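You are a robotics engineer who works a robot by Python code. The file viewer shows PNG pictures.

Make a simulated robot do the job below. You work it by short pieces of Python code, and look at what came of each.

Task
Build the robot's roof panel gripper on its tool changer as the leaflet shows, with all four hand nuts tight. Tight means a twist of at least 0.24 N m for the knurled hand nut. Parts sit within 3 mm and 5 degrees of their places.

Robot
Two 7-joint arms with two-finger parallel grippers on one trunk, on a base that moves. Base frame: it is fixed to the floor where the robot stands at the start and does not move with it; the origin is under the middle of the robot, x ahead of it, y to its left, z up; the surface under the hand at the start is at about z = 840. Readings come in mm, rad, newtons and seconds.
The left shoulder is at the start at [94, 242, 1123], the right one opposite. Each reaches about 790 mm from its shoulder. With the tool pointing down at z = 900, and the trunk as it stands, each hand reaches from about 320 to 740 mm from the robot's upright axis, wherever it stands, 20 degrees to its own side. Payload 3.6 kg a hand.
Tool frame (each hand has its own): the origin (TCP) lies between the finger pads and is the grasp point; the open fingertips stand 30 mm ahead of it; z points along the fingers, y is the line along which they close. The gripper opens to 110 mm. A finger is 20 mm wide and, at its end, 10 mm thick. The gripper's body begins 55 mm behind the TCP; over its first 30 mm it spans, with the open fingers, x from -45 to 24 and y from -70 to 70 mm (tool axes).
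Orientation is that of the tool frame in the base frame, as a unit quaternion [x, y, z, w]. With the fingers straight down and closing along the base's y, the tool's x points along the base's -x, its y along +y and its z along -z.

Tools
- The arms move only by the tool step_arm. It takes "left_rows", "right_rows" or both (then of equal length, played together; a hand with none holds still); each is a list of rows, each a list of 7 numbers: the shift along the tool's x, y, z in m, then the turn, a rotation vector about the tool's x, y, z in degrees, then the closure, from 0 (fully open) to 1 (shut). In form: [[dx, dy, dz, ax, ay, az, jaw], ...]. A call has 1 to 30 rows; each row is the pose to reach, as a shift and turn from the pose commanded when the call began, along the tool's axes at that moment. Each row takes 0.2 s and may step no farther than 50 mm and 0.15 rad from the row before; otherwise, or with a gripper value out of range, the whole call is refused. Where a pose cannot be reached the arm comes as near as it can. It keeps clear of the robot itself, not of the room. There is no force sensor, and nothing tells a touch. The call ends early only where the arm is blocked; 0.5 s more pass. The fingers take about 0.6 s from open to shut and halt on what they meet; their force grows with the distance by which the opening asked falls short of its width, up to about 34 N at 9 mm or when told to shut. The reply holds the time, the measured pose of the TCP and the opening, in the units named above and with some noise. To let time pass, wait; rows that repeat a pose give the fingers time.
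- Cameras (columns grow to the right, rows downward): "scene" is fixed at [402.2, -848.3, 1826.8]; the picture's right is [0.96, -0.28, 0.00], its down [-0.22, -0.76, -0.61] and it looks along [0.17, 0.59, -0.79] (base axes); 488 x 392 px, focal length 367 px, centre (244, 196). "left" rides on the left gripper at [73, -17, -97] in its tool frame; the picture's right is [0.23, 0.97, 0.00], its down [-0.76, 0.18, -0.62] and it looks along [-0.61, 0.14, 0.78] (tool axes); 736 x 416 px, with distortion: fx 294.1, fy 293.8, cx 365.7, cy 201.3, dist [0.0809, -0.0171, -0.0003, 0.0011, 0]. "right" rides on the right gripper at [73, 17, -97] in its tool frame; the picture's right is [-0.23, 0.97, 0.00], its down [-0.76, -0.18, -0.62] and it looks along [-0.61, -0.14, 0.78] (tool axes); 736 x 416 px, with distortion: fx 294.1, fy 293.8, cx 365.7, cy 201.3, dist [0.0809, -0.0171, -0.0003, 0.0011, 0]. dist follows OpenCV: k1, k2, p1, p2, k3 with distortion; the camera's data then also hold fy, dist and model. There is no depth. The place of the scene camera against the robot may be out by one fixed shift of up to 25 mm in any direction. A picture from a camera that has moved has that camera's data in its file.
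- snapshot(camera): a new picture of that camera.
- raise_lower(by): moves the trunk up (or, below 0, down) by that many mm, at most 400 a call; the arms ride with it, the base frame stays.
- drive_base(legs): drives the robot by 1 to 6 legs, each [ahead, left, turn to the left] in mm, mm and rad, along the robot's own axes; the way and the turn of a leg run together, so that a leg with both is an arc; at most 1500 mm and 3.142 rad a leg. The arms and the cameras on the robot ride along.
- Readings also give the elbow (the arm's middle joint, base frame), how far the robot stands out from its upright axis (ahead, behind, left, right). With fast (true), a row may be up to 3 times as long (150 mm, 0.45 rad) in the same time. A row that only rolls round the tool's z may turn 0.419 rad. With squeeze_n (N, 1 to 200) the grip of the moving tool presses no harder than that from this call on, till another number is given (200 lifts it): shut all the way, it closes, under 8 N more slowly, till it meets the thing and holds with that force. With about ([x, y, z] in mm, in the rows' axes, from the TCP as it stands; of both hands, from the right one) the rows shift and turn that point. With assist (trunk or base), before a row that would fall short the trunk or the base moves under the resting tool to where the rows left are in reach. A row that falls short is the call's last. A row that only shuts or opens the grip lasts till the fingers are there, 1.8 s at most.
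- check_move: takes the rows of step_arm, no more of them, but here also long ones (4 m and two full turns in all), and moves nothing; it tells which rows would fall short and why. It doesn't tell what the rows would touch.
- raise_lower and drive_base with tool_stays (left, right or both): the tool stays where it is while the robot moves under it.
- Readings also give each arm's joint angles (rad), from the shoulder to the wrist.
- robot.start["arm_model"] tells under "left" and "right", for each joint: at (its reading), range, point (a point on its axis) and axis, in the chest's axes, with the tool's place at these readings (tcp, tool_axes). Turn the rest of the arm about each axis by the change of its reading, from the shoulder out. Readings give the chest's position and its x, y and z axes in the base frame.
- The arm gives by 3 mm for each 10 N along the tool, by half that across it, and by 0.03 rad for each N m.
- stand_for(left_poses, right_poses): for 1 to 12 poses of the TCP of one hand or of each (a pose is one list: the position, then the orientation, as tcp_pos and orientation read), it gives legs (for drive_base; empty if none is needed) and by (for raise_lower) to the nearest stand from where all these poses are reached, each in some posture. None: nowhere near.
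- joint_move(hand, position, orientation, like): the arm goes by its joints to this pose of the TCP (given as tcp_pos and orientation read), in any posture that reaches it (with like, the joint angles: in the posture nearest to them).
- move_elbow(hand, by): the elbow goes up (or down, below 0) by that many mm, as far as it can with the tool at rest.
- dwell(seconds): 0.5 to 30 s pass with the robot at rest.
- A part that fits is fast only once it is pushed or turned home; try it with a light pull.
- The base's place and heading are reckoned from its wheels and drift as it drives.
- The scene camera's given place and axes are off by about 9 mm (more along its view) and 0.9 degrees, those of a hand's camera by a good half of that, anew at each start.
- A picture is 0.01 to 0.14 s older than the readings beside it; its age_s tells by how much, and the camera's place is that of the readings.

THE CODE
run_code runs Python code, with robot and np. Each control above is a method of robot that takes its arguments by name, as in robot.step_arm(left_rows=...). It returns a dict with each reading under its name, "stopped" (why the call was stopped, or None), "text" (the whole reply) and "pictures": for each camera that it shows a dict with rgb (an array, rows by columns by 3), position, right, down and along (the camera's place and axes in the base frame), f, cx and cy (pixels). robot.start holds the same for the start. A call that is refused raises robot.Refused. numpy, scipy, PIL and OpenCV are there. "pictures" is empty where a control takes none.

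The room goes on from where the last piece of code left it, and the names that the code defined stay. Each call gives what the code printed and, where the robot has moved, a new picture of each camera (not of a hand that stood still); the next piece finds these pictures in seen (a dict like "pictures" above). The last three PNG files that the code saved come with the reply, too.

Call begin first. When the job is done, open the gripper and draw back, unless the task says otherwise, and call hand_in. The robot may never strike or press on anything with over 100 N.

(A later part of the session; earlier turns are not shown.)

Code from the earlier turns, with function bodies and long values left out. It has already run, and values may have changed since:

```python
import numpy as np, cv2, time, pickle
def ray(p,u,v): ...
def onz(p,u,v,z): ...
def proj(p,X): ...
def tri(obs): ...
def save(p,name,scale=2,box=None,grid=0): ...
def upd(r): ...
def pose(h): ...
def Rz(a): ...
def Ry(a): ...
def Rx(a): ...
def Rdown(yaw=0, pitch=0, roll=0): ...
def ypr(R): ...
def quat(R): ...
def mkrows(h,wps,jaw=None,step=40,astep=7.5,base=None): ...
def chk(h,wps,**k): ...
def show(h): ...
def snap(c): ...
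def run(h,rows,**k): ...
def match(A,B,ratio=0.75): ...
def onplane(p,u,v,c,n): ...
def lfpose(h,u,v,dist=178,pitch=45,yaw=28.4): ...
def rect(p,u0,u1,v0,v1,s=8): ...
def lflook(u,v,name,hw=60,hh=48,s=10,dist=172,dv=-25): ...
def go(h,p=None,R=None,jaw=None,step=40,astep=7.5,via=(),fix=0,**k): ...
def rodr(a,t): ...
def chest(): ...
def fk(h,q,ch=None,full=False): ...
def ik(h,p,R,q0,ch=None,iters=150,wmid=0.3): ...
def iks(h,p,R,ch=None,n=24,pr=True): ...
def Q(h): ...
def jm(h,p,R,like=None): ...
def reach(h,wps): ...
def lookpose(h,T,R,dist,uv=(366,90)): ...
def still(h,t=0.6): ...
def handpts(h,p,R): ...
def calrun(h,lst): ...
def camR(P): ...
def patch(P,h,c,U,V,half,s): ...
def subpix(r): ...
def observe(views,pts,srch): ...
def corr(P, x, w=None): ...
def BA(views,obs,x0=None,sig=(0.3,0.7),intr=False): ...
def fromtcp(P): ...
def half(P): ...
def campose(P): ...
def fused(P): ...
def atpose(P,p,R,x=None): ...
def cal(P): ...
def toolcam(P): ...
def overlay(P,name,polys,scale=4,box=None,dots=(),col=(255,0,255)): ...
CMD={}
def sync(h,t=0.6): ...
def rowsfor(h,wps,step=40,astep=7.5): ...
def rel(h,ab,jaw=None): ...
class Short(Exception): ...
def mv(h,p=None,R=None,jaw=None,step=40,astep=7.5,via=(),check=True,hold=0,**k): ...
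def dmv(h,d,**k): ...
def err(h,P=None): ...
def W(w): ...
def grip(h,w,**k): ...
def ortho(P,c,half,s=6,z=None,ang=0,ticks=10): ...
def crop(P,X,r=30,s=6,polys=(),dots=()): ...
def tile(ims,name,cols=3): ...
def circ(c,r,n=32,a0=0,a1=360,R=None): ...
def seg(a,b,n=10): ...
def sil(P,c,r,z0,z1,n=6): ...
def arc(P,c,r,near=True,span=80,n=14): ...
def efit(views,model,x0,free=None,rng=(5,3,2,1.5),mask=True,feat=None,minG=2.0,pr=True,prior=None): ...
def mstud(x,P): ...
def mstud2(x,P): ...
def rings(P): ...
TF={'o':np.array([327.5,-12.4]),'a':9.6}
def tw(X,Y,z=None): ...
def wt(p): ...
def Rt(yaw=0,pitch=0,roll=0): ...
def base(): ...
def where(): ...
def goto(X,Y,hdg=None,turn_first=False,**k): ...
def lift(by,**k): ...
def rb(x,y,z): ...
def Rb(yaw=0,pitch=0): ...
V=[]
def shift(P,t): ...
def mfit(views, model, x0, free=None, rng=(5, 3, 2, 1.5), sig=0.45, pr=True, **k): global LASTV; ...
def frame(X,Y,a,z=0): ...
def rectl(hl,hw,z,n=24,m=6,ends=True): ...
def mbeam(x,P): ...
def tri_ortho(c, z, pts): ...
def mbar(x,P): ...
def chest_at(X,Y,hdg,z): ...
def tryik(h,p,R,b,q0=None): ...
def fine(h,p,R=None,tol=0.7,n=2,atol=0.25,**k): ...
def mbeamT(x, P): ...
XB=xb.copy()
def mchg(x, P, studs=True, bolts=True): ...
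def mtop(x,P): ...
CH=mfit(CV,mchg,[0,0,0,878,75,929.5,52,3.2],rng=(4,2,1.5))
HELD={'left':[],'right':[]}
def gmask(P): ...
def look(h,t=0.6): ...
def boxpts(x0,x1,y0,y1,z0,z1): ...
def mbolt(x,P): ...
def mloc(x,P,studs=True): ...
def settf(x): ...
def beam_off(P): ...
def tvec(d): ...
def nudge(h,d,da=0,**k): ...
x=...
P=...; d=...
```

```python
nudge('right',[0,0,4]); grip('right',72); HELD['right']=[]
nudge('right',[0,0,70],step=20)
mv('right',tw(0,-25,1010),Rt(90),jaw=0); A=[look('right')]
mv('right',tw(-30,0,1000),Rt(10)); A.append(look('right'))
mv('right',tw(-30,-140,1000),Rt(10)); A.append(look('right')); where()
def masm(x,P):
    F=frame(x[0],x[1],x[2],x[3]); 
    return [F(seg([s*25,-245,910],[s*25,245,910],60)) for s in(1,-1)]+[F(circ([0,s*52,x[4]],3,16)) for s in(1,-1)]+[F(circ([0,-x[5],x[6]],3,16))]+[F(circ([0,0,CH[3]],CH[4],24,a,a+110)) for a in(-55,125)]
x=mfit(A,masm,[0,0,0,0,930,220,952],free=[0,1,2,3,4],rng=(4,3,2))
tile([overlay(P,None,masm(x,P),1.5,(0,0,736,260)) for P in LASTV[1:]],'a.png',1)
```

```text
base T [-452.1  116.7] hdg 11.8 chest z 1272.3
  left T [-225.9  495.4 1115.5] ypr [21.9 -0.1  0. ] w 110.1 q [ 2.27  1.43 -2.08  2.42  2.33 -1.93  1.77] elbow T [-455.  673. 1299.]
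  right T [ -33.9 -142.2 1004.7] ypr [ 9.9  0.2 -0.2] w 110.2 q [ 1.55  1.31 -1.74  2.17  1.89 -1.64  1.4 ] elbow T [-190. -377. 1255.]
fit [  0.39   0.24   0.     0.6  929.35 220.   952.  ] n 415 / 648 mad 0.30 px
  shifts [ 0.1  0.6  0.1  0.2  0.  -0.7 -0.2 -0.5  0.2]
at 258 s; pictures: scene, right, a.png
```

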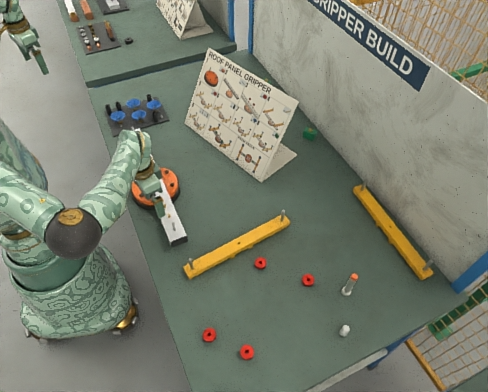

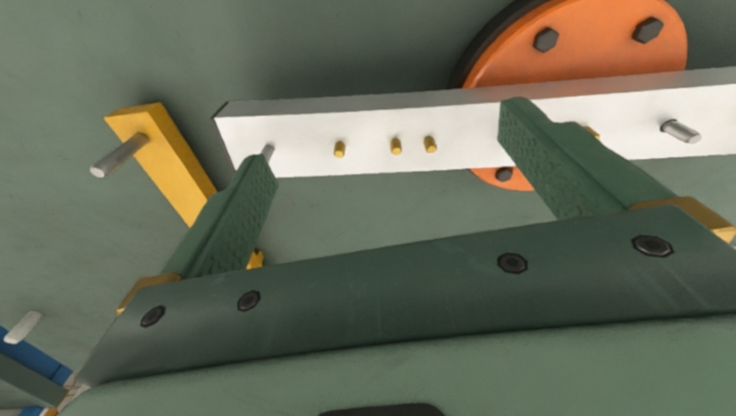

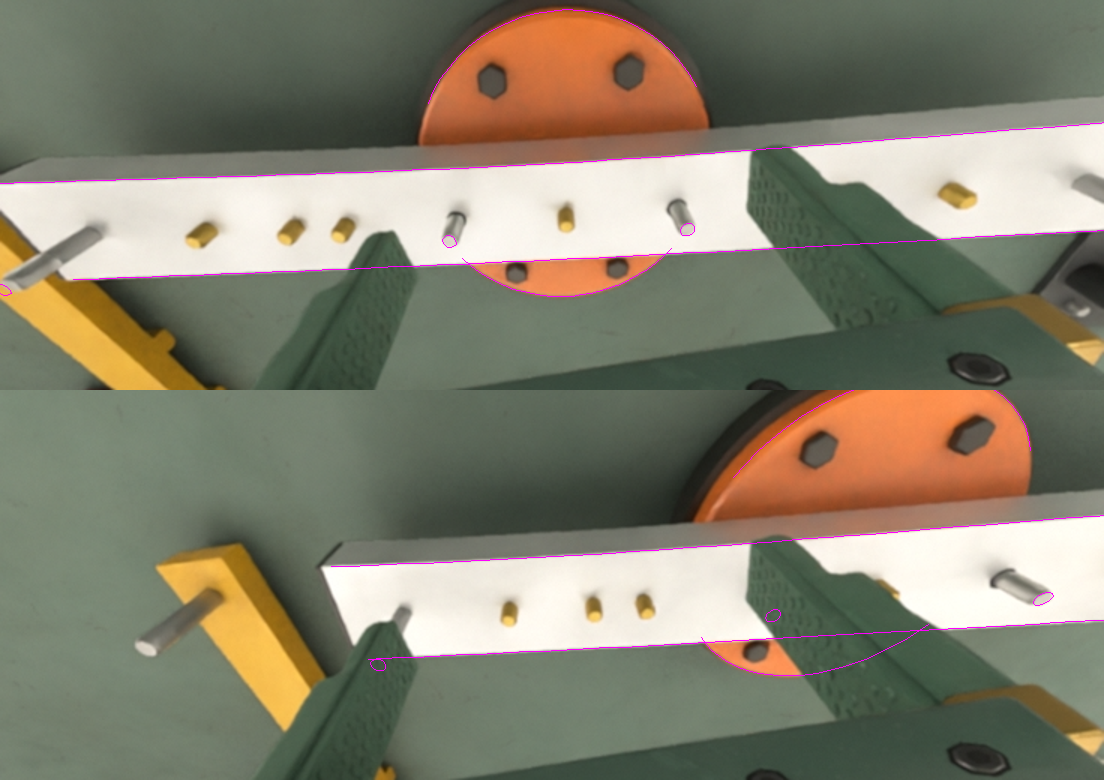

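```python
settf([x[0],x[1],x[2]])
mv('right',tw(-40,-200,1060),Rt(10))
goto(-410,-100,5)
N=[]
for X,Y,z,yw in [(-40,-540,980,0),(-40,-500,950,-40),(0,-580,950,40),(-20,-590,950,0)]:
    mv('right',tw(X,Y,z),Rt(yw,10)); N.append(look('right'))
where()
tile([overlay(P,None,[],1.5,(200,0,560,250)) for P in N],'a.png',2)
```

```text
TF {'o': array([327.982,  -7.77 ]), 'a': np.float64(9.470489030404694)}
base T [-411.2 -102.1] hdg 4.6 chest z 1273.0
  left T [-140.8  249.8 1114.8] ypr [15.  -0.2  0.3] w 110.1 q [ 2.27  1.43 -2.08  2.42  2.33 -1.93  1.77] elbow T [-345.  455. 1302.]
  right T [ -41.8 -464.2 1061.9] ypr [ 3.   0.2 -0.1] w 110.2 q [ 1.66  1.51 -1.65  2.19  2.1  -1.83  1.29] elbow T [-269. -642. 1272.]
base T [-411.2 -102.1] hdg 4.6 chest z 1273.0
  left T [-140.8  249.7 1114.8] ypr [15.  -0.2  0.3] w 110.1 q [ 2.27  1.43 -2.08  2.42  2.33 -1.93  1.77] elbow T [-345.  455. 1302.]
  right T [ -20.  -591.   949.2] ypr [-0.2  9.9  0.1] w 110.2 q [ 1.28  1.63 -1.66  1.85  1.69 -1.12  0.67] elbow T [-309. -647. 1267.]
at 272 s; pictures: scene, right, left, a.png
```

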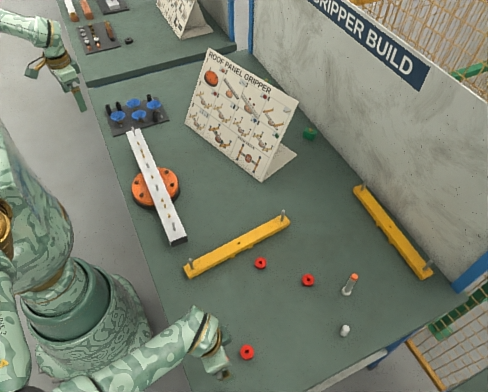

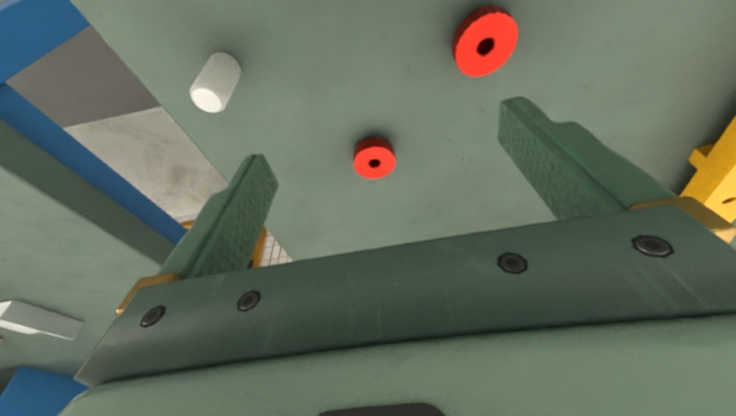

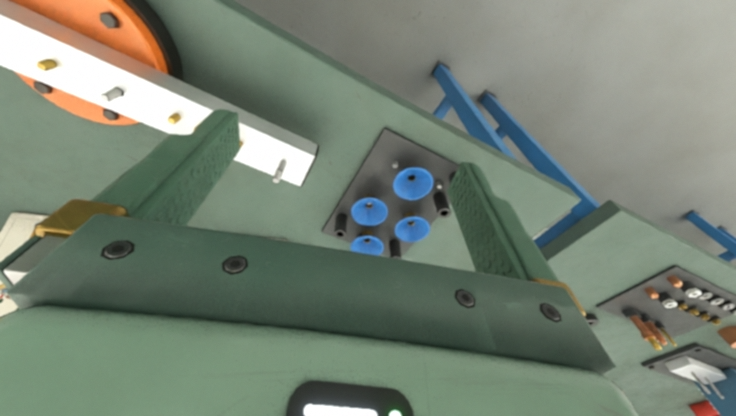

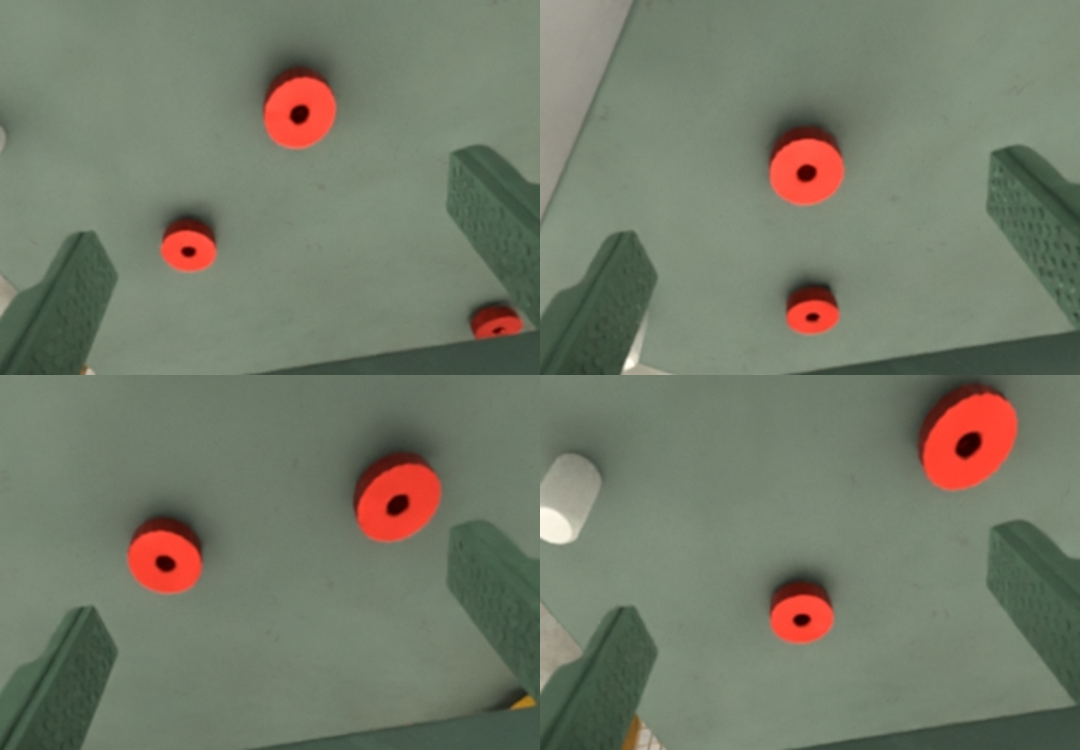

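```python
def mnut(x,P): c=tw(x[0],x[1],x[2]); return [circ(c,x[3],36),circ(c,x[4],16)]
X3,e=tri([(N[0],200+300/1.5,114/1.5),(N[1],200+266/1.5,173/1.5),(N[2],200+398/1.5,129/1.5),(N[3],485,46)]); print(wt(X3),e)
X4,e=tri([(N[0],200+189/1.5,251/1.5),(N[1],200+272/1.5,317/1.5),(N[2],200+165/1.5,188/1.5),(N[3],374.5,163)]); print(wt(X4),e)
n3=mfit(N,mnut,[*wt(X3),16,4],rng=(3,2,1.5)); n4=mfit(N,mnut,[*wt(X4),16,4],rng=(3,2,1.5))
tile([crop(P,tw(*n3[:3]),(35,40),6,[circ(tw(n3[0],n3[1],840),n3[3],36)]) for P in LASTV],'a.png',4)
```

```text
[ -18.343 -521.433  856.588] [0.42229086833922586, 0.10650012146921825, 0.5934979880842134, 0.2638877117744831]
[  50.527 -600.191  856.781] [0.36285428307705525, 0.08146103811607834, 0.7258714482103488, 0.39353515625046254]
fit [ -18.23 -521.42  856.85   16.84    4.53] n 208 / 208 mad 0.21 px
  shifts [-0.1  0.4 -0.5  0.2 -0.1 -0.1  0.2 -0.   0.6 -0.4 -0.   0.1]
fit [  50.75 -600.48  856.65   16.79    4.25] n 208 / 208 mad 0.15 px
  shifts [ 0.   0.2 -0.6 -0.  -0.1  0.2  0.2 -0.   0.7 -0.2 -0.1 -0.2]
at 272 s; pictures: a.png
```

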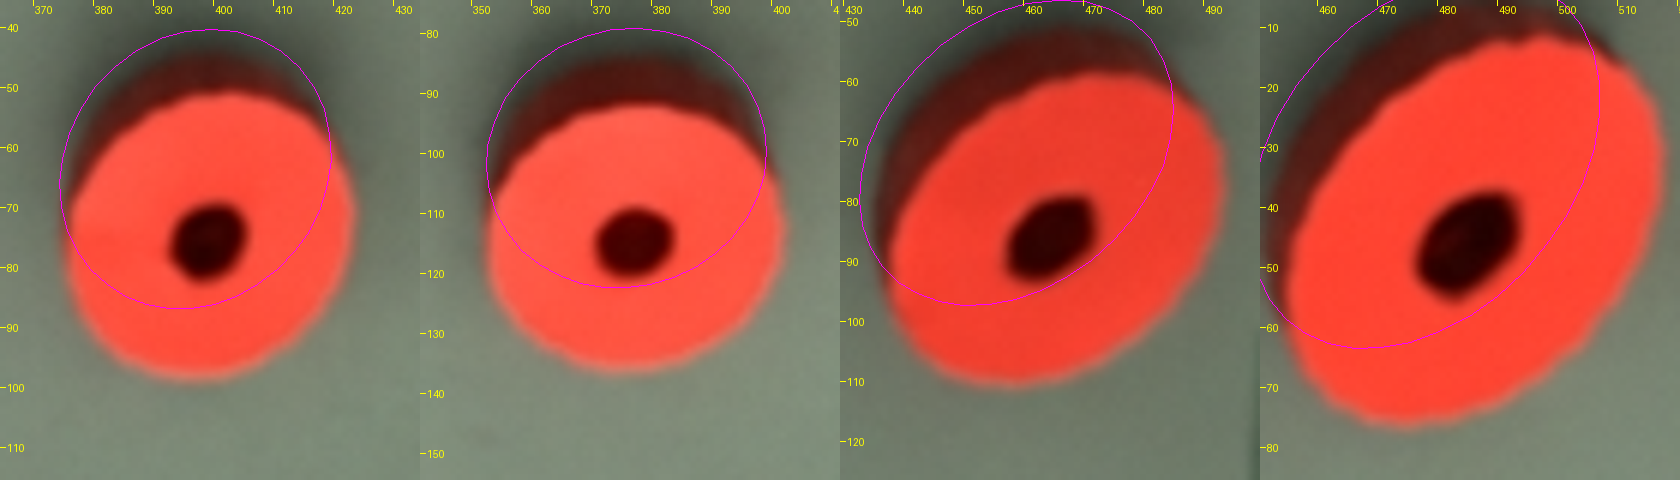

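```python
def mnutT(x,P): return [circ(x[:3],16.8,40),circ(x[:3],4.35,16)]
def center_on(h,model,x0,free=(0,1),tol=0.35,n=4,rng=(6,3,2),gain=0.9,**k):
    # x0: guess of the part in table coords; brings the tool axis over it
    x=np.array(x0,float)
    for i in range(n+1):
        P=look(h,0.5); x=efit([P],model,x,free=list(free),rng=rng,pr=False,**k); p,R=P['tool']
        ax=p+R[:,2]*(x[2]-p[2])/R[2,2]; d=x[:2]-wt(ax)[:2]; print('  off',d.round(2),'part',x[:3].round(1),'tcp z %.1f'%p[2])
        if np.linalg.norm(d)<tol or i==n: break
        nudge(h,[*(d*gain),0])
    return P,x
def picknut(n,yaw=0,h='right'):
    mv(h,tw(n[0],n[1],930),Rt(yaw),jaw=W(62)); P=sync(h); P['occ']=[]
    x=efit([P],mnut,[n[0],n[1],856.7,16.8,4.35],free=[0,1],rng=(10,5,3,2))
    P=fine(h,tw(x[0],x[1],874),Rt(yaw),step=20,n=1,tol=1.0)
    P,x=center_on(h,mnut,x)
    print('w',grip(h,0)); nudge(h,[0,0,40],step=15); P=look(h)
    xt=efit([toolcam(P)],mnutT,[0,0,17],rng=(5,3,2)); overlay(toolcam(P),'a.png',mnutT(xt,P),4,(290,80,470,220))
    return xt
XN=picknut(n3,0); where()
```

```text
fit [ -17.99 -521.42  856.7    16.8     4.35] n 52 / 52 mad 0.21 px
  off [ 0.34 -0.03] part [ -16.7 -522.7  856.7] tcp z 875.9
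w 32.8
fit [-0.5  -0.04 18.38] n 41 / 56 mad 0.51 px
base T [-411.2 -102.1] hdg 4.6 chest z 1272.8
  left T [-140.8  249.8 1114.8] ypr [15.  -0.2  0.3] w 110.1 q [ 2.27  1.43 -2.08  2.42  2.33 -1.93  1.77] elbow T [-344.  452. 1300.]
  right T [ -18.2 -523.5  915.7] ypr [ 0.  -0.1  0.4] w 32.8 q [ 1.28  1.42 -1.71  1.84  1.74 -1.3   0.92] elbow T [-249. -636. 1243.]
at 279 s; pictures: scene, right, a.png
```

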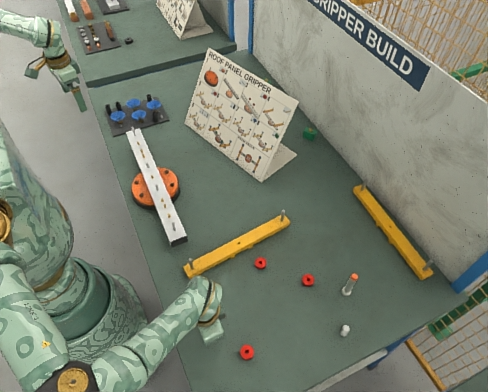

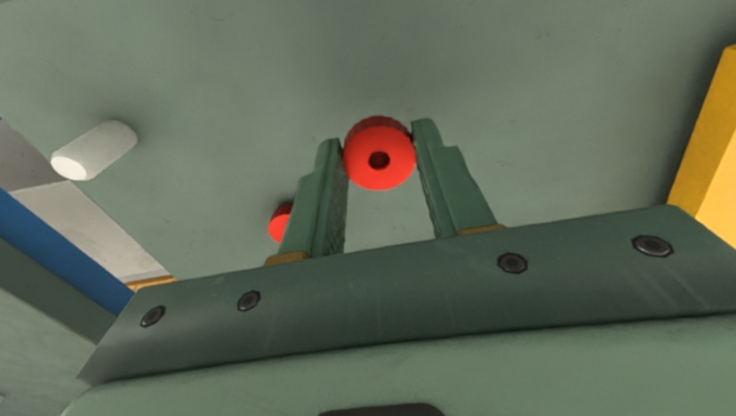

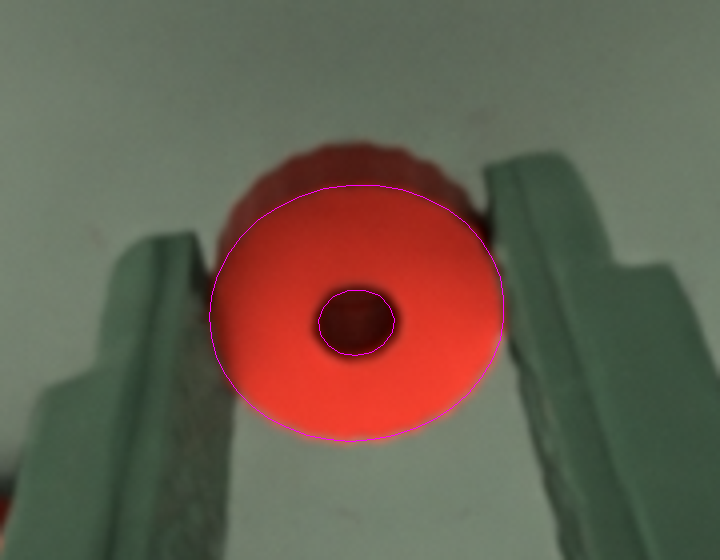

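```python
TFold=dict(o=np.array([327.5,-12.4]),a=9.6); TFnow=dict(TF)
def mpins(x,P,F=None):
    F=F or FB
    o=[F(circ([0,y,x[4]],x[5],12)) for y in (0,x[0],-x[0],x[1],-x[1],x[2],-x[2])]
    for y in (0,x[0],-x[0],x[1],-x[1],x[2],-x[2]):
        c=F([0,y,0]); o+=sil(P,c,x[6],c[2]+912,c[2]+x[4]-2,4)
    o+=[F(circ([0,s*x[3],x[7]],x[8],12)) for s in(1,-1)]
    return o
xA=mfit(A,masm,[0,0,0,0,930,220,952],free=[0,1,2,3,4],rng=(4,3,2)); Av=LASTV
FB=frame(*xA[:4])
pp=efit(Av,mpins,[104,128,168,220,922,2.8,3.3,950,3],rng=(4,3,2,1.5))
tile([crop(P,FB([0,y,zz]),16,6,mpins(pp,P)) for P,y,zz in [(Av[0],0,920),(Av[0],104,920),(Av[0],168,920),(Av[0],220,940),(Av[1],0,920),(Av[1],-128,920),(Av[1],168,920),(Av[2],-104,920),(Av[2],-128,920),(Av[2],-168,920)]],'a.png',5)
TF.update(TFold); bmv=mfit(V,mbeam,[492.2,-438.6,80.5,870,250,25,52,4.2],free=[0,1,2,3],rng=(3,2,1.5)); Vv=LASTV
FB=frame(bmv[0],bmv[1],bmv[2]-90,bmv[3]-910); TF.update(TFnow)
pv=efit(Vv,mpins,pp,rng=(4,3,2,1.5))
tile([crop(P,FB([0,y,zz]),16,6,mpins(pv,P)) for P,y,zz in [(Vv[3],0,920),(Vv[3],104,920),(Vv[3],168,920),(Vv[3],220,945),(Vv[3],-220,945),(Vv[2],-220,945),(Vv[2],-168,920),(Vv[2],-104,920),(Vv[1],-220,945),(Vv[0],-220,945)]],'b.png',5)
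```

```text
fit [ -0.    -0.     0.     0.6  929.35 220.   952.  ] n 415 / 648 mad 0.30 px
  shifts [ 0.1  0.6  0.1  0.2  0.  -0.7 -0.2 -0.5  0.2]
fit [103.69 127.57 167.44 217.89 921.45   2.9    3.82 950.13   2.82] n 205 / 492 mad 0.42 px
fit [ 492.95 -438.49   80.53  870.25  250.     25.     52.      4.2 ] n 326 / 368 mad 0.28 px
  shifts [-0.7  0.3  0.1  0.2 -0.3  1.7 -0.3 -0.8 -0.1  0.2  0.2 -0. ]
fit [103.94 127.87 167.98 220.01 919.65   4.03   3.86 950.17   2.94] n 586 / 656 mad 0.29 px
at 279 s; pictures: a.png, b.png
```

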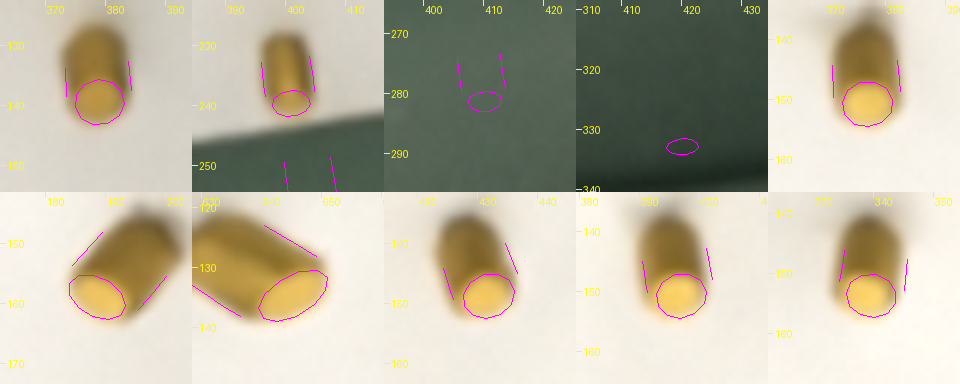

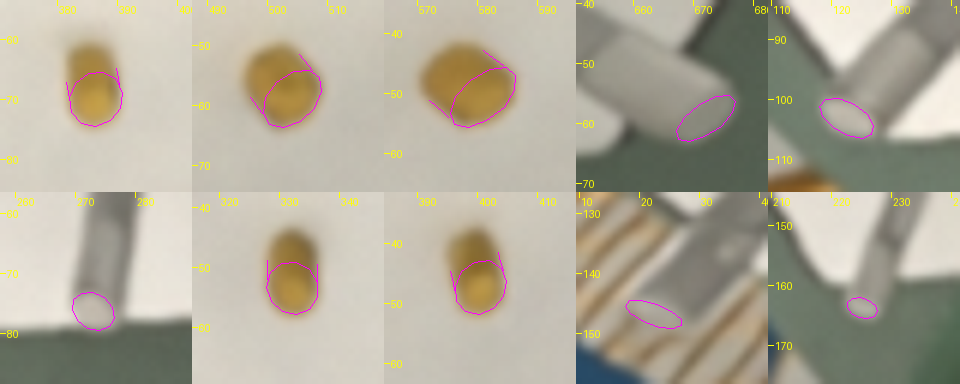

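```python
ASM=dict(nuts=[],pins=[0,104,-104,128,-128,168,-168],studs=[52,-52],ends=[220,-220],ylim=[-245,245])
def masm(x,P):
    F=frame(x[0],x[1],x[2],x[3]); 
    o=[F(seg([s*25,ASM['ylim'][0],910],[s*25,ASM['ylim'][1],910],80)) for s in(1,-1)]
    o+=[F(circ([0,0,CH[3]],CH[4],24,a,a+100)) for a in(-50,130)]
    o+=[F(circ([0,y,929.7],2.95,14)) for y in ASM['studs']]+[F(circ([0,y,950],2.95,14)) for y in ASM['ends']]
    for y in ASM['pins']:
        c=F([0,y,0]); o+=sil(P,c,3.85,c[2]+912,c[2]+919.5,4)+[arc(P,F([0,y,921.2]),3.2,False,60,7),arc(P,F([0,y,910]),3.85,True,60,7)]
    for y,z in ASM['nuts']: o+=[F(circ([0,y,z]),16.8,36) if 0 else F(circ([0,y,z],16.8,36))]
    return o
def inview(model):
    return model
def locate(P,x0=(0,0,0,0),rng=(5,3,2,1.5),model=None,pr=False):
    return efit([P],model or masm,x0,rng=rng,prior=lambda x:np.array([x[3]/0.5,(x[2]-x0[2])/0.5])*0.5,pr=pr)
def offs(P,x,held,tgt):
    # held: point in the tool frame; tgt: (X,Y) in the assembly frame
    p,R=P['tool']; c=p+R@np.array(held,float); o=tw(x[0],x[1],x[3]); d=Rz(-TF['a']-x[2])@(c-o); d[:2]-=tgt; return d
def servo(h,held,tgt,z=None,tol=0.35,n=5,model=None,x0=(0,0,0,0),gain=0.9):
    for i in range(n+1):
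        P=look(h,0.5); x=locate(P,x0,model=model); d=offs(P,x,held,tgt); print('  off',d.round(2),'asm',x.round(2))
        dz=0 if z is None else z-d[2]
        if (np.hypot(*d[:2])<tol and abs(dz)<1.5) or i==n: break
        nudge(h,[-d[0]*gain,-d[1]*gain,dz if abs(dz)>0.8 else 0])
    return P,x,d
HELD['right']=[np.vstack([circ([XN[0],0,z],17.5,16) for z in(XN[2],XN[2]+13)])]
mv('right',tw(-20,-500,1030),Rt(0))
mv('right',tw(0,-200,1030),Rt(60)); mv('right',tw(0,-52,1020),Rt(180)); where()
P=look('right'); x=locate(P,rng=(12,8,5,3,2),pr=True)
overlay(P,'a.png',masm(x,P),2,(0,0,736,300));
```

```text
base T [-411.2 -102.1] hdg 4.6 chest z 1273.8
  left T [-140.7  249.9 1114.7] ypr [15.  -0.2  0.3] w 110.1 q [ 2.27  1.43 -2.08  2.42  2.32 -1.92  1.77] elbow T [-347.  456. 1300.]
  right T [   0.3  -53.9 1021.8] ypr [-180.1   -0.1   -0.1] w 32.8 q [ 1.3   0.17 -1.35  1.66  1.99 -2.17 -0.87] elbow T [ -46. -339. 1168.]
fit [ 1.15 -0.14 -0.09 -0.49] n 333 / 418 mad 0.23 px
at 287 s; pictures: scene, right, a.png
```

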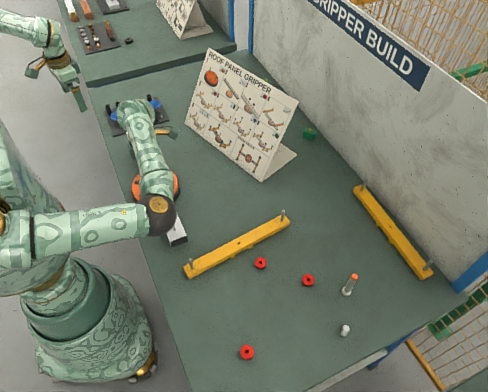

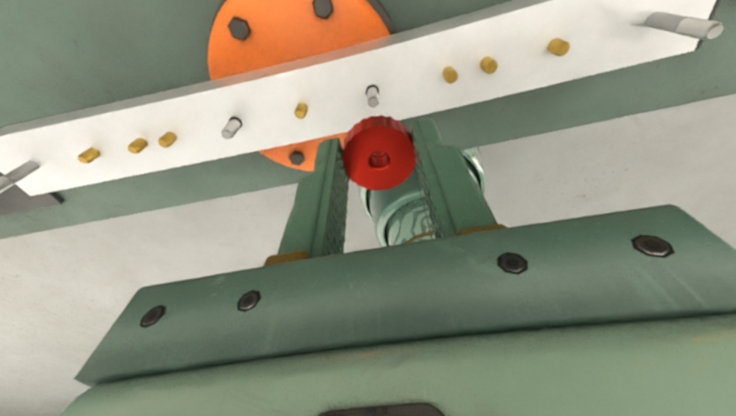

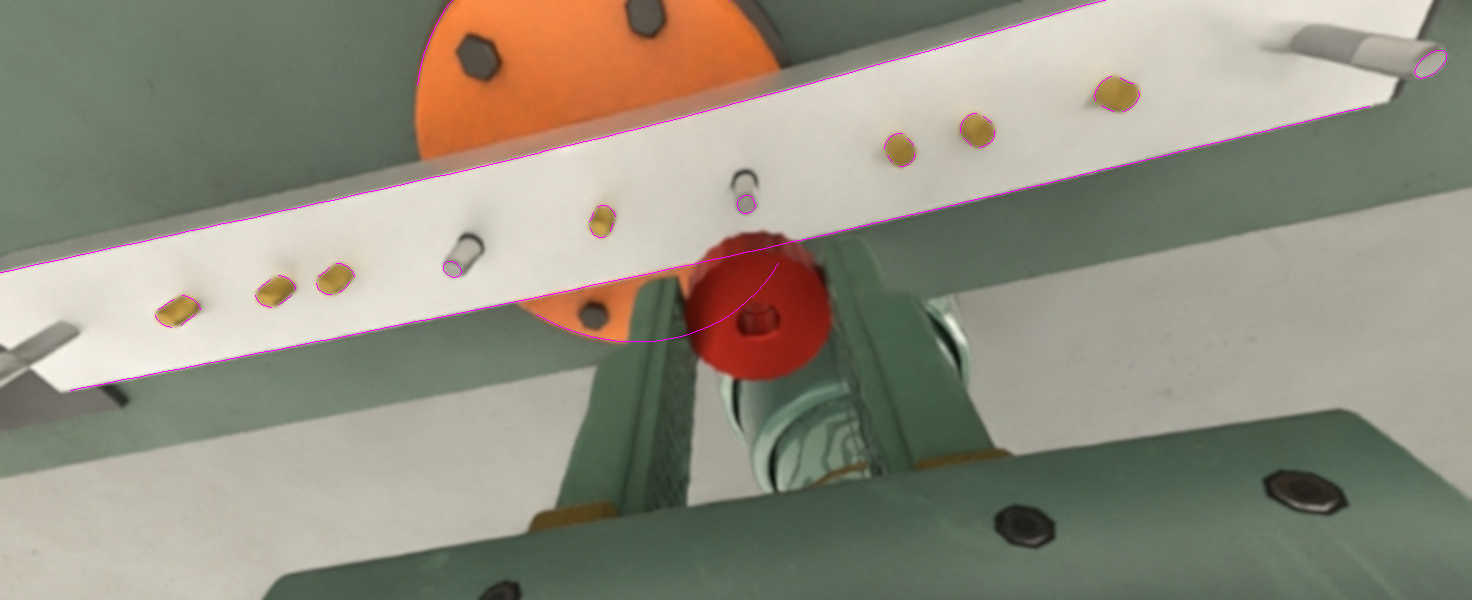

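```python
settf(x)
NB=np.array([XN[0],0,XN[2]+16.8])
fine('right',tw(0,-52,969),Rt(180),step=20,n=1,tol=1.5)
P,x,d=servo('right',NB,(0,-52),z=933)
def press(h,held,tgt,steps,lag=3.0,model=None,vis=True):
    P=look(h,0.5); e0=err(h,P)[0][2]
    for s in steps:
        nudge(h,[0,0,-s],step=4); P=look(h,0.5); x=locate(P,model=model) if vis else np.zeros(4); d=offs(P,x,held,tgt); e=err(h,P)
        print('  at',d.round(2),'lag %.1f'%(e[0][2]-e0),'tilt',e[1].round(2))
        if e[0][2]-e0>lag: break
    return P,d,e[0][2]-e0
P,d,lag=press('right',NB,(0,-52),[2.5,2,2,2,2,2],lag=2.0)
xt=efit([dict(toolcam(P),occ=[])],mnutT,XN,rng=(3,2))
```

```text
TF {'o': array([329.135,  -7.715]), 'a': np.float64(9.375509963260958)}
  off [  0.37  -1.31 935.1 ] asm [-0.67  0.16  0.02 -0.15]
  off [  0.26   0.25 932.59] asm [-0.96  0.3   0.11 -0.32]
  off [  0.25  -0.67 933.01] asm [-0.36  0.07  0.08 -0.46]
  off [ -0.32   0.13 932.64] asm [-0.32  0.55  0.05 -0.54]
  at [ -0.54   0.83 930.2 ] lag 0.8 tilt [-0.05 -0.07  0.07]
  at [  0.29  -0.16 928.39] lag 0.4 tilt [ 0.03 -0.07  0.04]
  at [ -0.29   0.41 926.81] lag 0.5 tilt [ 0.07 -0.01  0.1 ]
  at [ -0.07   0.44 924.47] lag 0.9 tilt [-0.06 -0.06  0.09]
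  at [ -0.08   0.24 922.32] lag 0.1 tilt [0.02 0.06 0.06]
  at [ -0.07   0.27 920.9 ] lag 0.7 tilt [ 0.01 -0.01  0.07]
fit [-0.78 -0.14 19.  ] n 39 / 56 mad 0.64 px
at 300 s; pictures: scene, right
```

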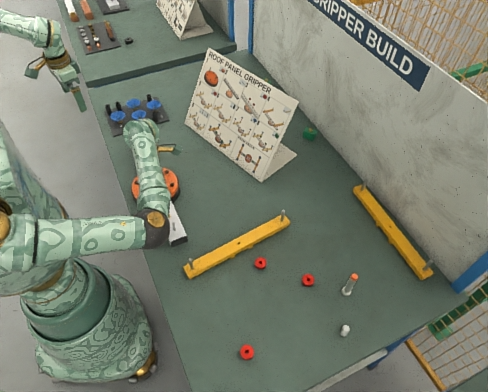

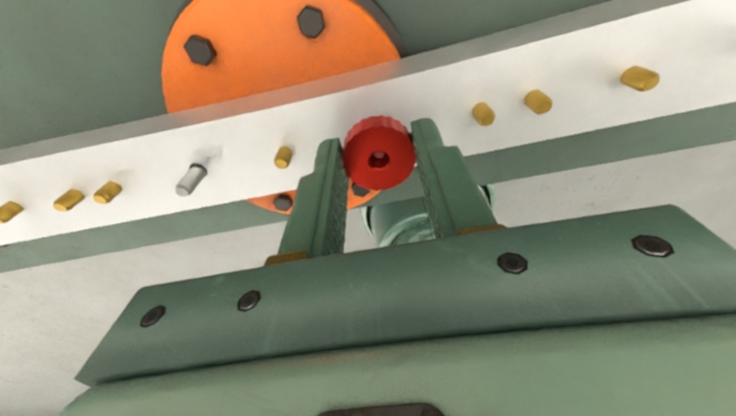

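```python
P,d,lag=press('right',NB,(0,-52),[2,2,2,2,2,2,2],lag=2.2)
xt=efit([dict(toolcam(P),occ=[])],mnutT,XN,rng=(3,2))
overlay(toolcam(P),'a.png',[],4,(290,80,470,220));
```

```text
at [  0.07  -0.1  917.89] lag -1.2 tilt [ 0.02 -0.    0.04]
  at [ -0.04   0.1  916.39] lag -0.5 tilt [-0.04 -0.05  0.03]
  at [ -0.46  -0.15 914.68] lag 0.3 tilt [0.01 0.05 0.04]
  at [ -0.46  -0.13 914.69] lag 2.4 tilt [0.03 0.02 0.  ]
fit [-1.32 -0.26 19.56] n 41 / 56 mad 0.45 px
at 305 s; pictures: scene, right, a.png
```

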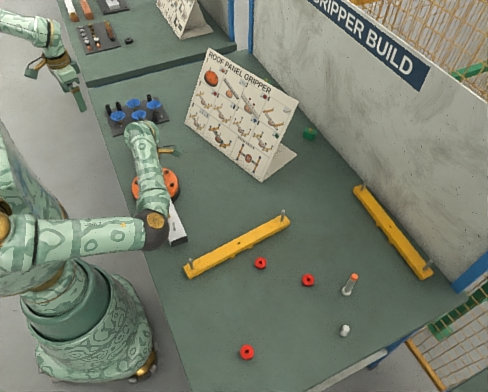

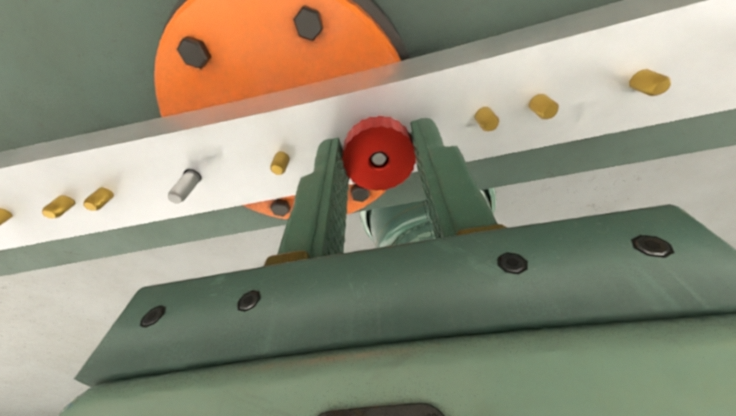

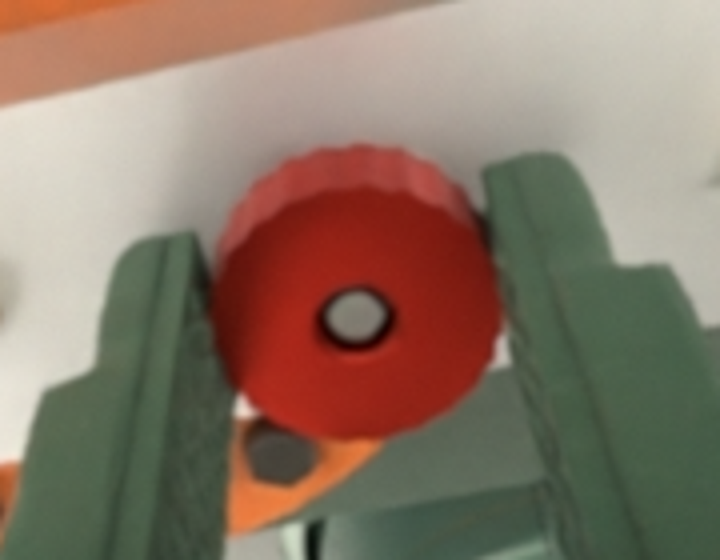

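```python
def spin(h,deg,astep=12,**k):
    # positive = clockwise seen from above (tool z down)
    return mv(h,CMD[h][0],CMD[h][1]@Rz(deg),astep=astep,check=False,**k)
def nstat(h,tgt,held,model=None):
    P=look(h,0.5); x=locate(P,model=model); d=offs(P,x,held,tgt); e=err(h,P)
    print('  q7 %.2f'%Q(h)[6],'at',d.round(2),'zlag %.1f'%e[0][2],'yawlag %.2f'%e[1][2],'asm',x.round(2),'w',P['w']); return P,x,d,e
nstat('right',(0,-52),NB)
for i in range(4):
    spin('right',48,squeeze_n=22); P,x,d,e=nstat('right',(0,-52),NB)
    if e[1][2]>0.6: break
```

```text
q7 -1.01 at [ -0.46  -0.13 914.7 ] zlag 3.4 yawlag 0.00 asm [-1.02  0.41  0.   -0.02] w 32.4
  q7 -0.19 at [ -0.28  -0.04 914.3 ] zlag 3.0 yawlag 0.03 asm [-2.02 -0.24  0.27 -0.07] w 32.7
  q7 0.64 at [ -0.24   0.01 914.09] zlag 2.8 yawlag 0.11 asm [-1.38  0.51  0.17 -0.05] w 32.7
  q7 1.46 at [  0.04   0.01 913.8 ] zlag 3.0 yawlag 0.24 asm [-0.25  0.3   0.13  0.4 ] w 32.5
  q7 2.28 at [  0.89  -0.43 913.95] zlag 2.1 yawlag -0.10 asm [-0.47  1.04  0.02 -0.6 ] w 32.4
at 312 s; pictures: scene, right
```

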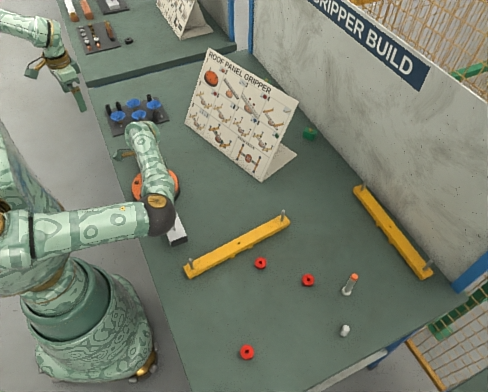

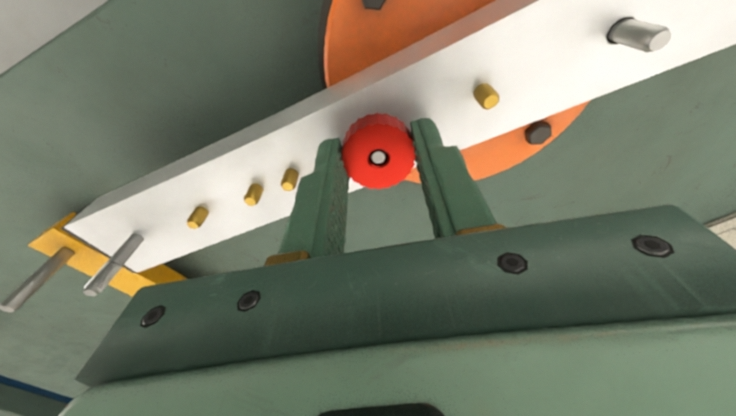

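```python
def nutfit(P,x0):
    x=efit([dict(P,occ=[])],mnut,x0,free=[0,1,2],rng=(4,2,1.5),pr=False); return x
def regrip(h,tgt,ztcp,q7=-2.6,sq=22,model=None,wopen=48):
    nudge(h,[0,0,max(0,err(h)[0][2]-0.5)])
    grip(h,wopen); HELD[h]=[]
    back=np.degrees(Q(h)[6]-q7); spin(h,-back/2,astep=22); spin(h,-back/2,astep=22)
    P=sync(h,0.5); yaw=ypr(CMD[h][1])[0]; mv(h,CMD[h][0],Rdown(yaw),check=False)
    HELD[h]=[np.vstack([circ([0,0,z],17.5,16) for z in(14,30)])]
    P,x,d=servo(h,[0,0,22],tgt,z=ztcp-22,tol=0.5,n=3,model=model)
    return grip(h,0,squeeze_n=sq)
def stroke(h,tgt,stepdeg=48,q7max=2.65,lagmax=0.6,model=None):
    P,x,d,e=nstat(h,tgt,[0,0,0],model); y0=e[1][2]
    while Q(h)[6]+np.radians(stepdeg)<q7max+0.15:
        spin(h,stepdeg); P,x,d,e=nstat(h,tgt,[0,0,0],model)
        if e[1][2]-y0>lagmax or abs(x[2])>1.0: return True
    return False
spin('right',20)
regrip('right',(0,-52),947); print(stroke('right',(0,-52),50))
P=look('right'); print(nutfit(P,[0,-52,929,16.8,4.35]))
```

```text
off [  0.26   0.67 926.74] asm [-0.52 -0.23  0.08 -0.78]
  off [ -0.4    0.01 924.58] asm [-1.46 -0.14  0.17 -0.33]
<string>:36: RuntimeWarning: invalid value encountered in cast
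  q7 -2.52 at [ -0.21   0.39 946.99] zlag -0.3 yawlag -0.01 asm [-1.49 -0.14  0.19 -0.3 ] w 32.0
  q7 -1.66 at [  0.03   0.03 946.76] zlag -0.3 yawlag -0.06 asm [-1.72  0.67  0.1  -0.11] w 32.0
  q7 -0.80 at [  0.2   -0.15 946.82] zlag -1.3 yawlag -0.24 asm [-1.2   0.76  0.05 -1.2 ] w 32.0
  q7 0.06 at [  0.01  -0.7  946.56] zlag -0.4 yawlag -0.10 asm [-1.33  0.5   0.19  0.03] w 31.9
  q7 0.92 at [ -0.41  -0.79 945.81] zlag -0.6 yawlag -0.19 asm [-1.05  0.49  0.07  0.55] w 31.9
  q7 1.78 at [ -0.8  -0.2 946.2] zlag -1.2 yawlag -0.16 asm [-0.81  0.16  0.04 -0.42] w 31.9
  q7 2.64 at [ -0.71   0.24 945.83] zlag -0.7 yawlag -0.08 asm [-1.27  0.76 -0.01  0.42] w 31.9
False
[ -0.542 -51.601 928.657  16.8     4.35 ]
at 333 s; pictures: scene, right
```

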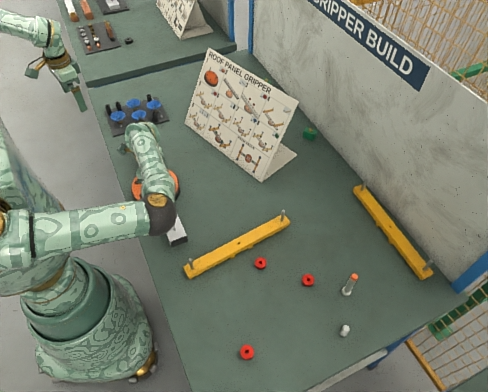

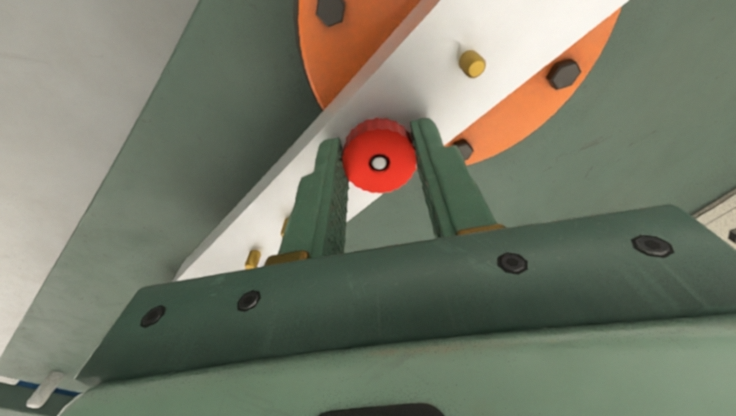

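```python
import warnings; warnings.filterwarnings('ignore')
for k in range(2):
    regrip('right',(0,-52),946.3); t_=stroke('right',(0,-52),30)
    P=look('right'); print(t_,nutfit(P,[0,-52,928,16.8,4.35]))
    if t_: break
```

```text
off [  0.46   0.3  924.82] asm [-0.27  0.58  0.05  0.21]
  off [  0.41   0.3  924.79] asm [-0.32  0.59  0.04  0.23]
  off [ -0.52  -0.01 925.4 ] asm [-1.6  -0.14  0.13 -0.17]
  off [  0.14   0.18 923.7 ] asm [-0.54  0.29  0.01 -0.45]
  q7 -2.53 at [ -0.33  -0.09 945.77] zlag -0.1 yawlag -0.02 asm [-0.22  0.25  0.14 -0.53] w 32.2
  q7 -2.00 at [ -0.57  -0.15 945.08] zlag 0.1 yawlag -0.27 asm [-0.94  0.86  0.18  0.34] w 32.1
  q7 -1.49 at [ -0.29  -0.18 945.69] zlag -0.2 yawlag -0.10 asm [-1.37  0.26  0.08 -0.51] w 32.1
  q7 -0.97 at [ -0.3   -0.1  945.75] zlag -0.0 yawlag -0.22 asm [-0.92  0.62  0.03 -0.41] w 32.1
  q7 -0.46 at [ -0.23  -0.34 945.63] zlag -0.1 yawlag -0.24 asm [-1.84 -0.07  0.04 -0.37] w 32.1
  q7 0.06 at [ -0.19  -0.34 945.46] zlag 0.7 yawlag -0.20 asm [-1.27  0.22  0.2   0.58] w 32.1
  q7 0.58 at [ -0.3   -0.22 945.01] zlag -0.6 yawlag -0.27 asm [-1.56  0.31  0.09 -0.24] w 32.1
  q7 1.09 at [ -0.28  -0.26 944.77] zlag -0.8 yawlag 0.03 asm [-1.    0.6   0.13 -0.22] w 32.1
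  q7 1.61 at [ -0.42  -0.33 944.87] zlag -1.1 yawlag -0.08 asm [-0.85 -0.13  0.03 -0.61] w 32.1
  q7 2.13 at [ -0.42  -0.03 944.89] zlag -1.1 yawlag -0.25 asm [-0.58  0.34  0.09 -0.67] w 32.1
  q7 2.64 at [ -0.36  -0.01 944.51] zlag -1.1 yawlag 0.10 asm [-0.59 -0.76  0.15 -0.23] w 32.1
False [  0.276 -52.905 926.789  16.8     4.35 ]
  off [ -0.62  -0.98 923.94] asm [-1.68 -0.05  0.15  0.24]
  off [ -0.26  -0.82 923.47] asm [-1.67  0.01  0.17  0.09]
  off [  0.26  -0.57 924.2 ] asm [-0.96  1.02  0.1   0.22]
  off [  0.05   1.02 923.77] asm [-0.26  0.53  0.02 -0.26]
  q7 -2.52 at [ -0.28   0.7  945.7 ] zlag -2.4 yawlag -0.08 asm [-1.24  0.72  0.2   0.05] w 32.0
  q7 -2.01 at [ -0.13   0.56 945.13] zlag -3.0 yawlag 0.04 asm [-0.95  0.48  0.14 -0.  ] w 32.0
  q7 -1.49 at [  0.33   0.36 945.76] zlag -2.7 yawlag 0.11 asm [-1.54  0.89  0.1  -0.31] w 32.0
  q7 -0.97 at [  0.53  -0.06 945.69] zlag -3.2 yawlag -0.37 asm [-0.52  0.22  0.   -0.74] w 32.0
  q7 -0.46 at [  0.52  -0.55 945.73] zlag -2.5 yawlag 0.08 asm [-0.46  0.44  0.09 -0.09] w 32.0
  q7 0.06 at [  0.21  -0.84 945.5 ] zlag -2.6 yawlag -0.03 asm [-1.27  0.22  0.26  0.04] w 32.0
  q7 0.58 at [ -0.25  -0.73 945.2 ] zlag -2.9 yawlag -0.24 asm [-1.16  0.02  0.24  0.04] w 32.0
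  q7 1.09 at [ -0.57  -0.75 944.75] zlag -3.8 yawlag -0.16 asm [-0.56 -0.24  0.05 -0.39] w 32.0
  q7 1.60 at [ -0.7   -0.52 945.  ] zlag -3.1 yawlag 0.13 asm [-1.19  0.7   0.13  0.05] w 32.0
  q7 2.12 at [ -0.91  -0.03 945.01] zlag -4.0 yawlag 0.19 asm [-0.44  0.61  0.23 -0.85] w 32.0
  q7 2.63 at [ -0.72   0.34 944.85] zlag -4.3 yawlag 0.15 asm [ 0.39  0.19  0.15 -0.98] w 32.0
False [  1.03  -52.262 925.311  16.8     4.35 ]
at 385 s; pictures: scene
```

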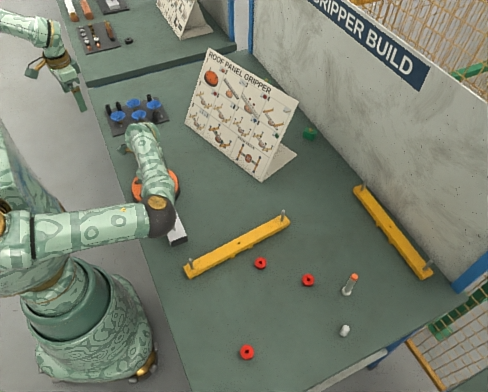

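```python
def regrip(h,tgt,ztcp,q7=-2.6,sq=22,model=None,wopen=48):
    grip(h,wopen); HELD[h]=[]
    back=np.degrees(Q(h)[6]-q7); spin(h,-back/2,astep=22); spin(h,-back/2,astep=22)
    P=sync(h,0.5); yaw=ypr(CMD[h][1])[0]; mv(h,CMD[h][0],Rdown(yaw),check=False)
    HELD[h]=[np.vstack([circ([0,0,z],17.5,16) for z in(14,30)])]
    P,x,d=servo(h,[0,0,22],tgt,z=ztcp-22,tol=0.6,n=3,model=model)
    CMD[h]=P['tool']
    return grip(h,0,squeeze_n=sq)
regrip('right',(0,-52),945.5); t_=stroke('right',(0,-52),30)
P=look('right'); print(t_,nutfit(P,[0,-52,926,16.8,4.35])); overlay(toolcam(P),'a.png',[],4,(290,80,470,220));
```

```text
off [ -0.24   1.2  924.46] asm [-0.93 -0.32  0.08 -0.13]
  off [ -0.04   0.79 923.73] asm [-0.56  0.49  0.11  0.19]
  off [ -0.04   0.81 923.77] asm [-0.54  0.52  0.1   0.15]
  off [ -0.12  -0.3  924.16] asm [-1.26  0.36  0.07 -0.61]
  q7 -2.52 at [ -0.38   0.03 946.3 ] zlag 0.4 yawlag 0.04 asm [-0.56  0.28  0.17 -0.38] w 32.1
  q7 -2.00 at [ -0.44   0.01 945.79] zlag 0.6 yawlag 0.11 asm [-1.14  0.85  0.14  0.38] w 32.1
  q7 -1.48 at [ -0.26  -0.04 946.26] zlag 1.3 yawlag -0.21 asm [-1.47  1.04  0.08  0.58] w 32.1
  q7 -0.97 at [ -0.31  -0.23 946.11] zlag 0.6 yawlag -0.02 asm [-0.97  0.74  0.13  0.05] w 32.1
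  q7 -0.45 at [ -0.13  -0.2  946.25] zlag 0.1 yawlag 0.21 asm [-0.94  0.71  0.11 -0.64] w 32.1
  q7 0.06 at [ -0.16  -0.3  945.87] zlag -0.4 yawlag -0.03 asm [-0.98  0.09  0.22 -0.74] w 32.1
  q7 0.58 at [ -0.21  -0.32 945.48] zlag -0.4 yawlag -0.05 asm [-1.61  0.59  0.22 -0.34] w 32.1
  q7 1.09 at [ -0.29  -0.41 945.2 ] zlag -0.3 yawlag 0.26 asm [-0.85  0.39  0.07  0.02] w 32.1
  q7 1.61 at [ -0.5   -0.33 945.43] zlag -0.6 yawlag 0.01 asm [-0.54  0.46  0.09 -0.53] w 32.1
  q7 2.13 at [ -0.59  -0.15 945.38] zlag -0.2 yawlag -0.07 asm [-0.47  0.12  0.1  -0.03] w 32.1
  q7 2.65 at [ -0.47   0.06 945.03] zlag -0.7 yawlag -0.01 asm [-0.81  1.11  0.15 -0.2 ] w 32.1
False [ -0.372 -51.093 925.523  16.8     4.35 ]
at 410 s; pictures: scene, a.png
```

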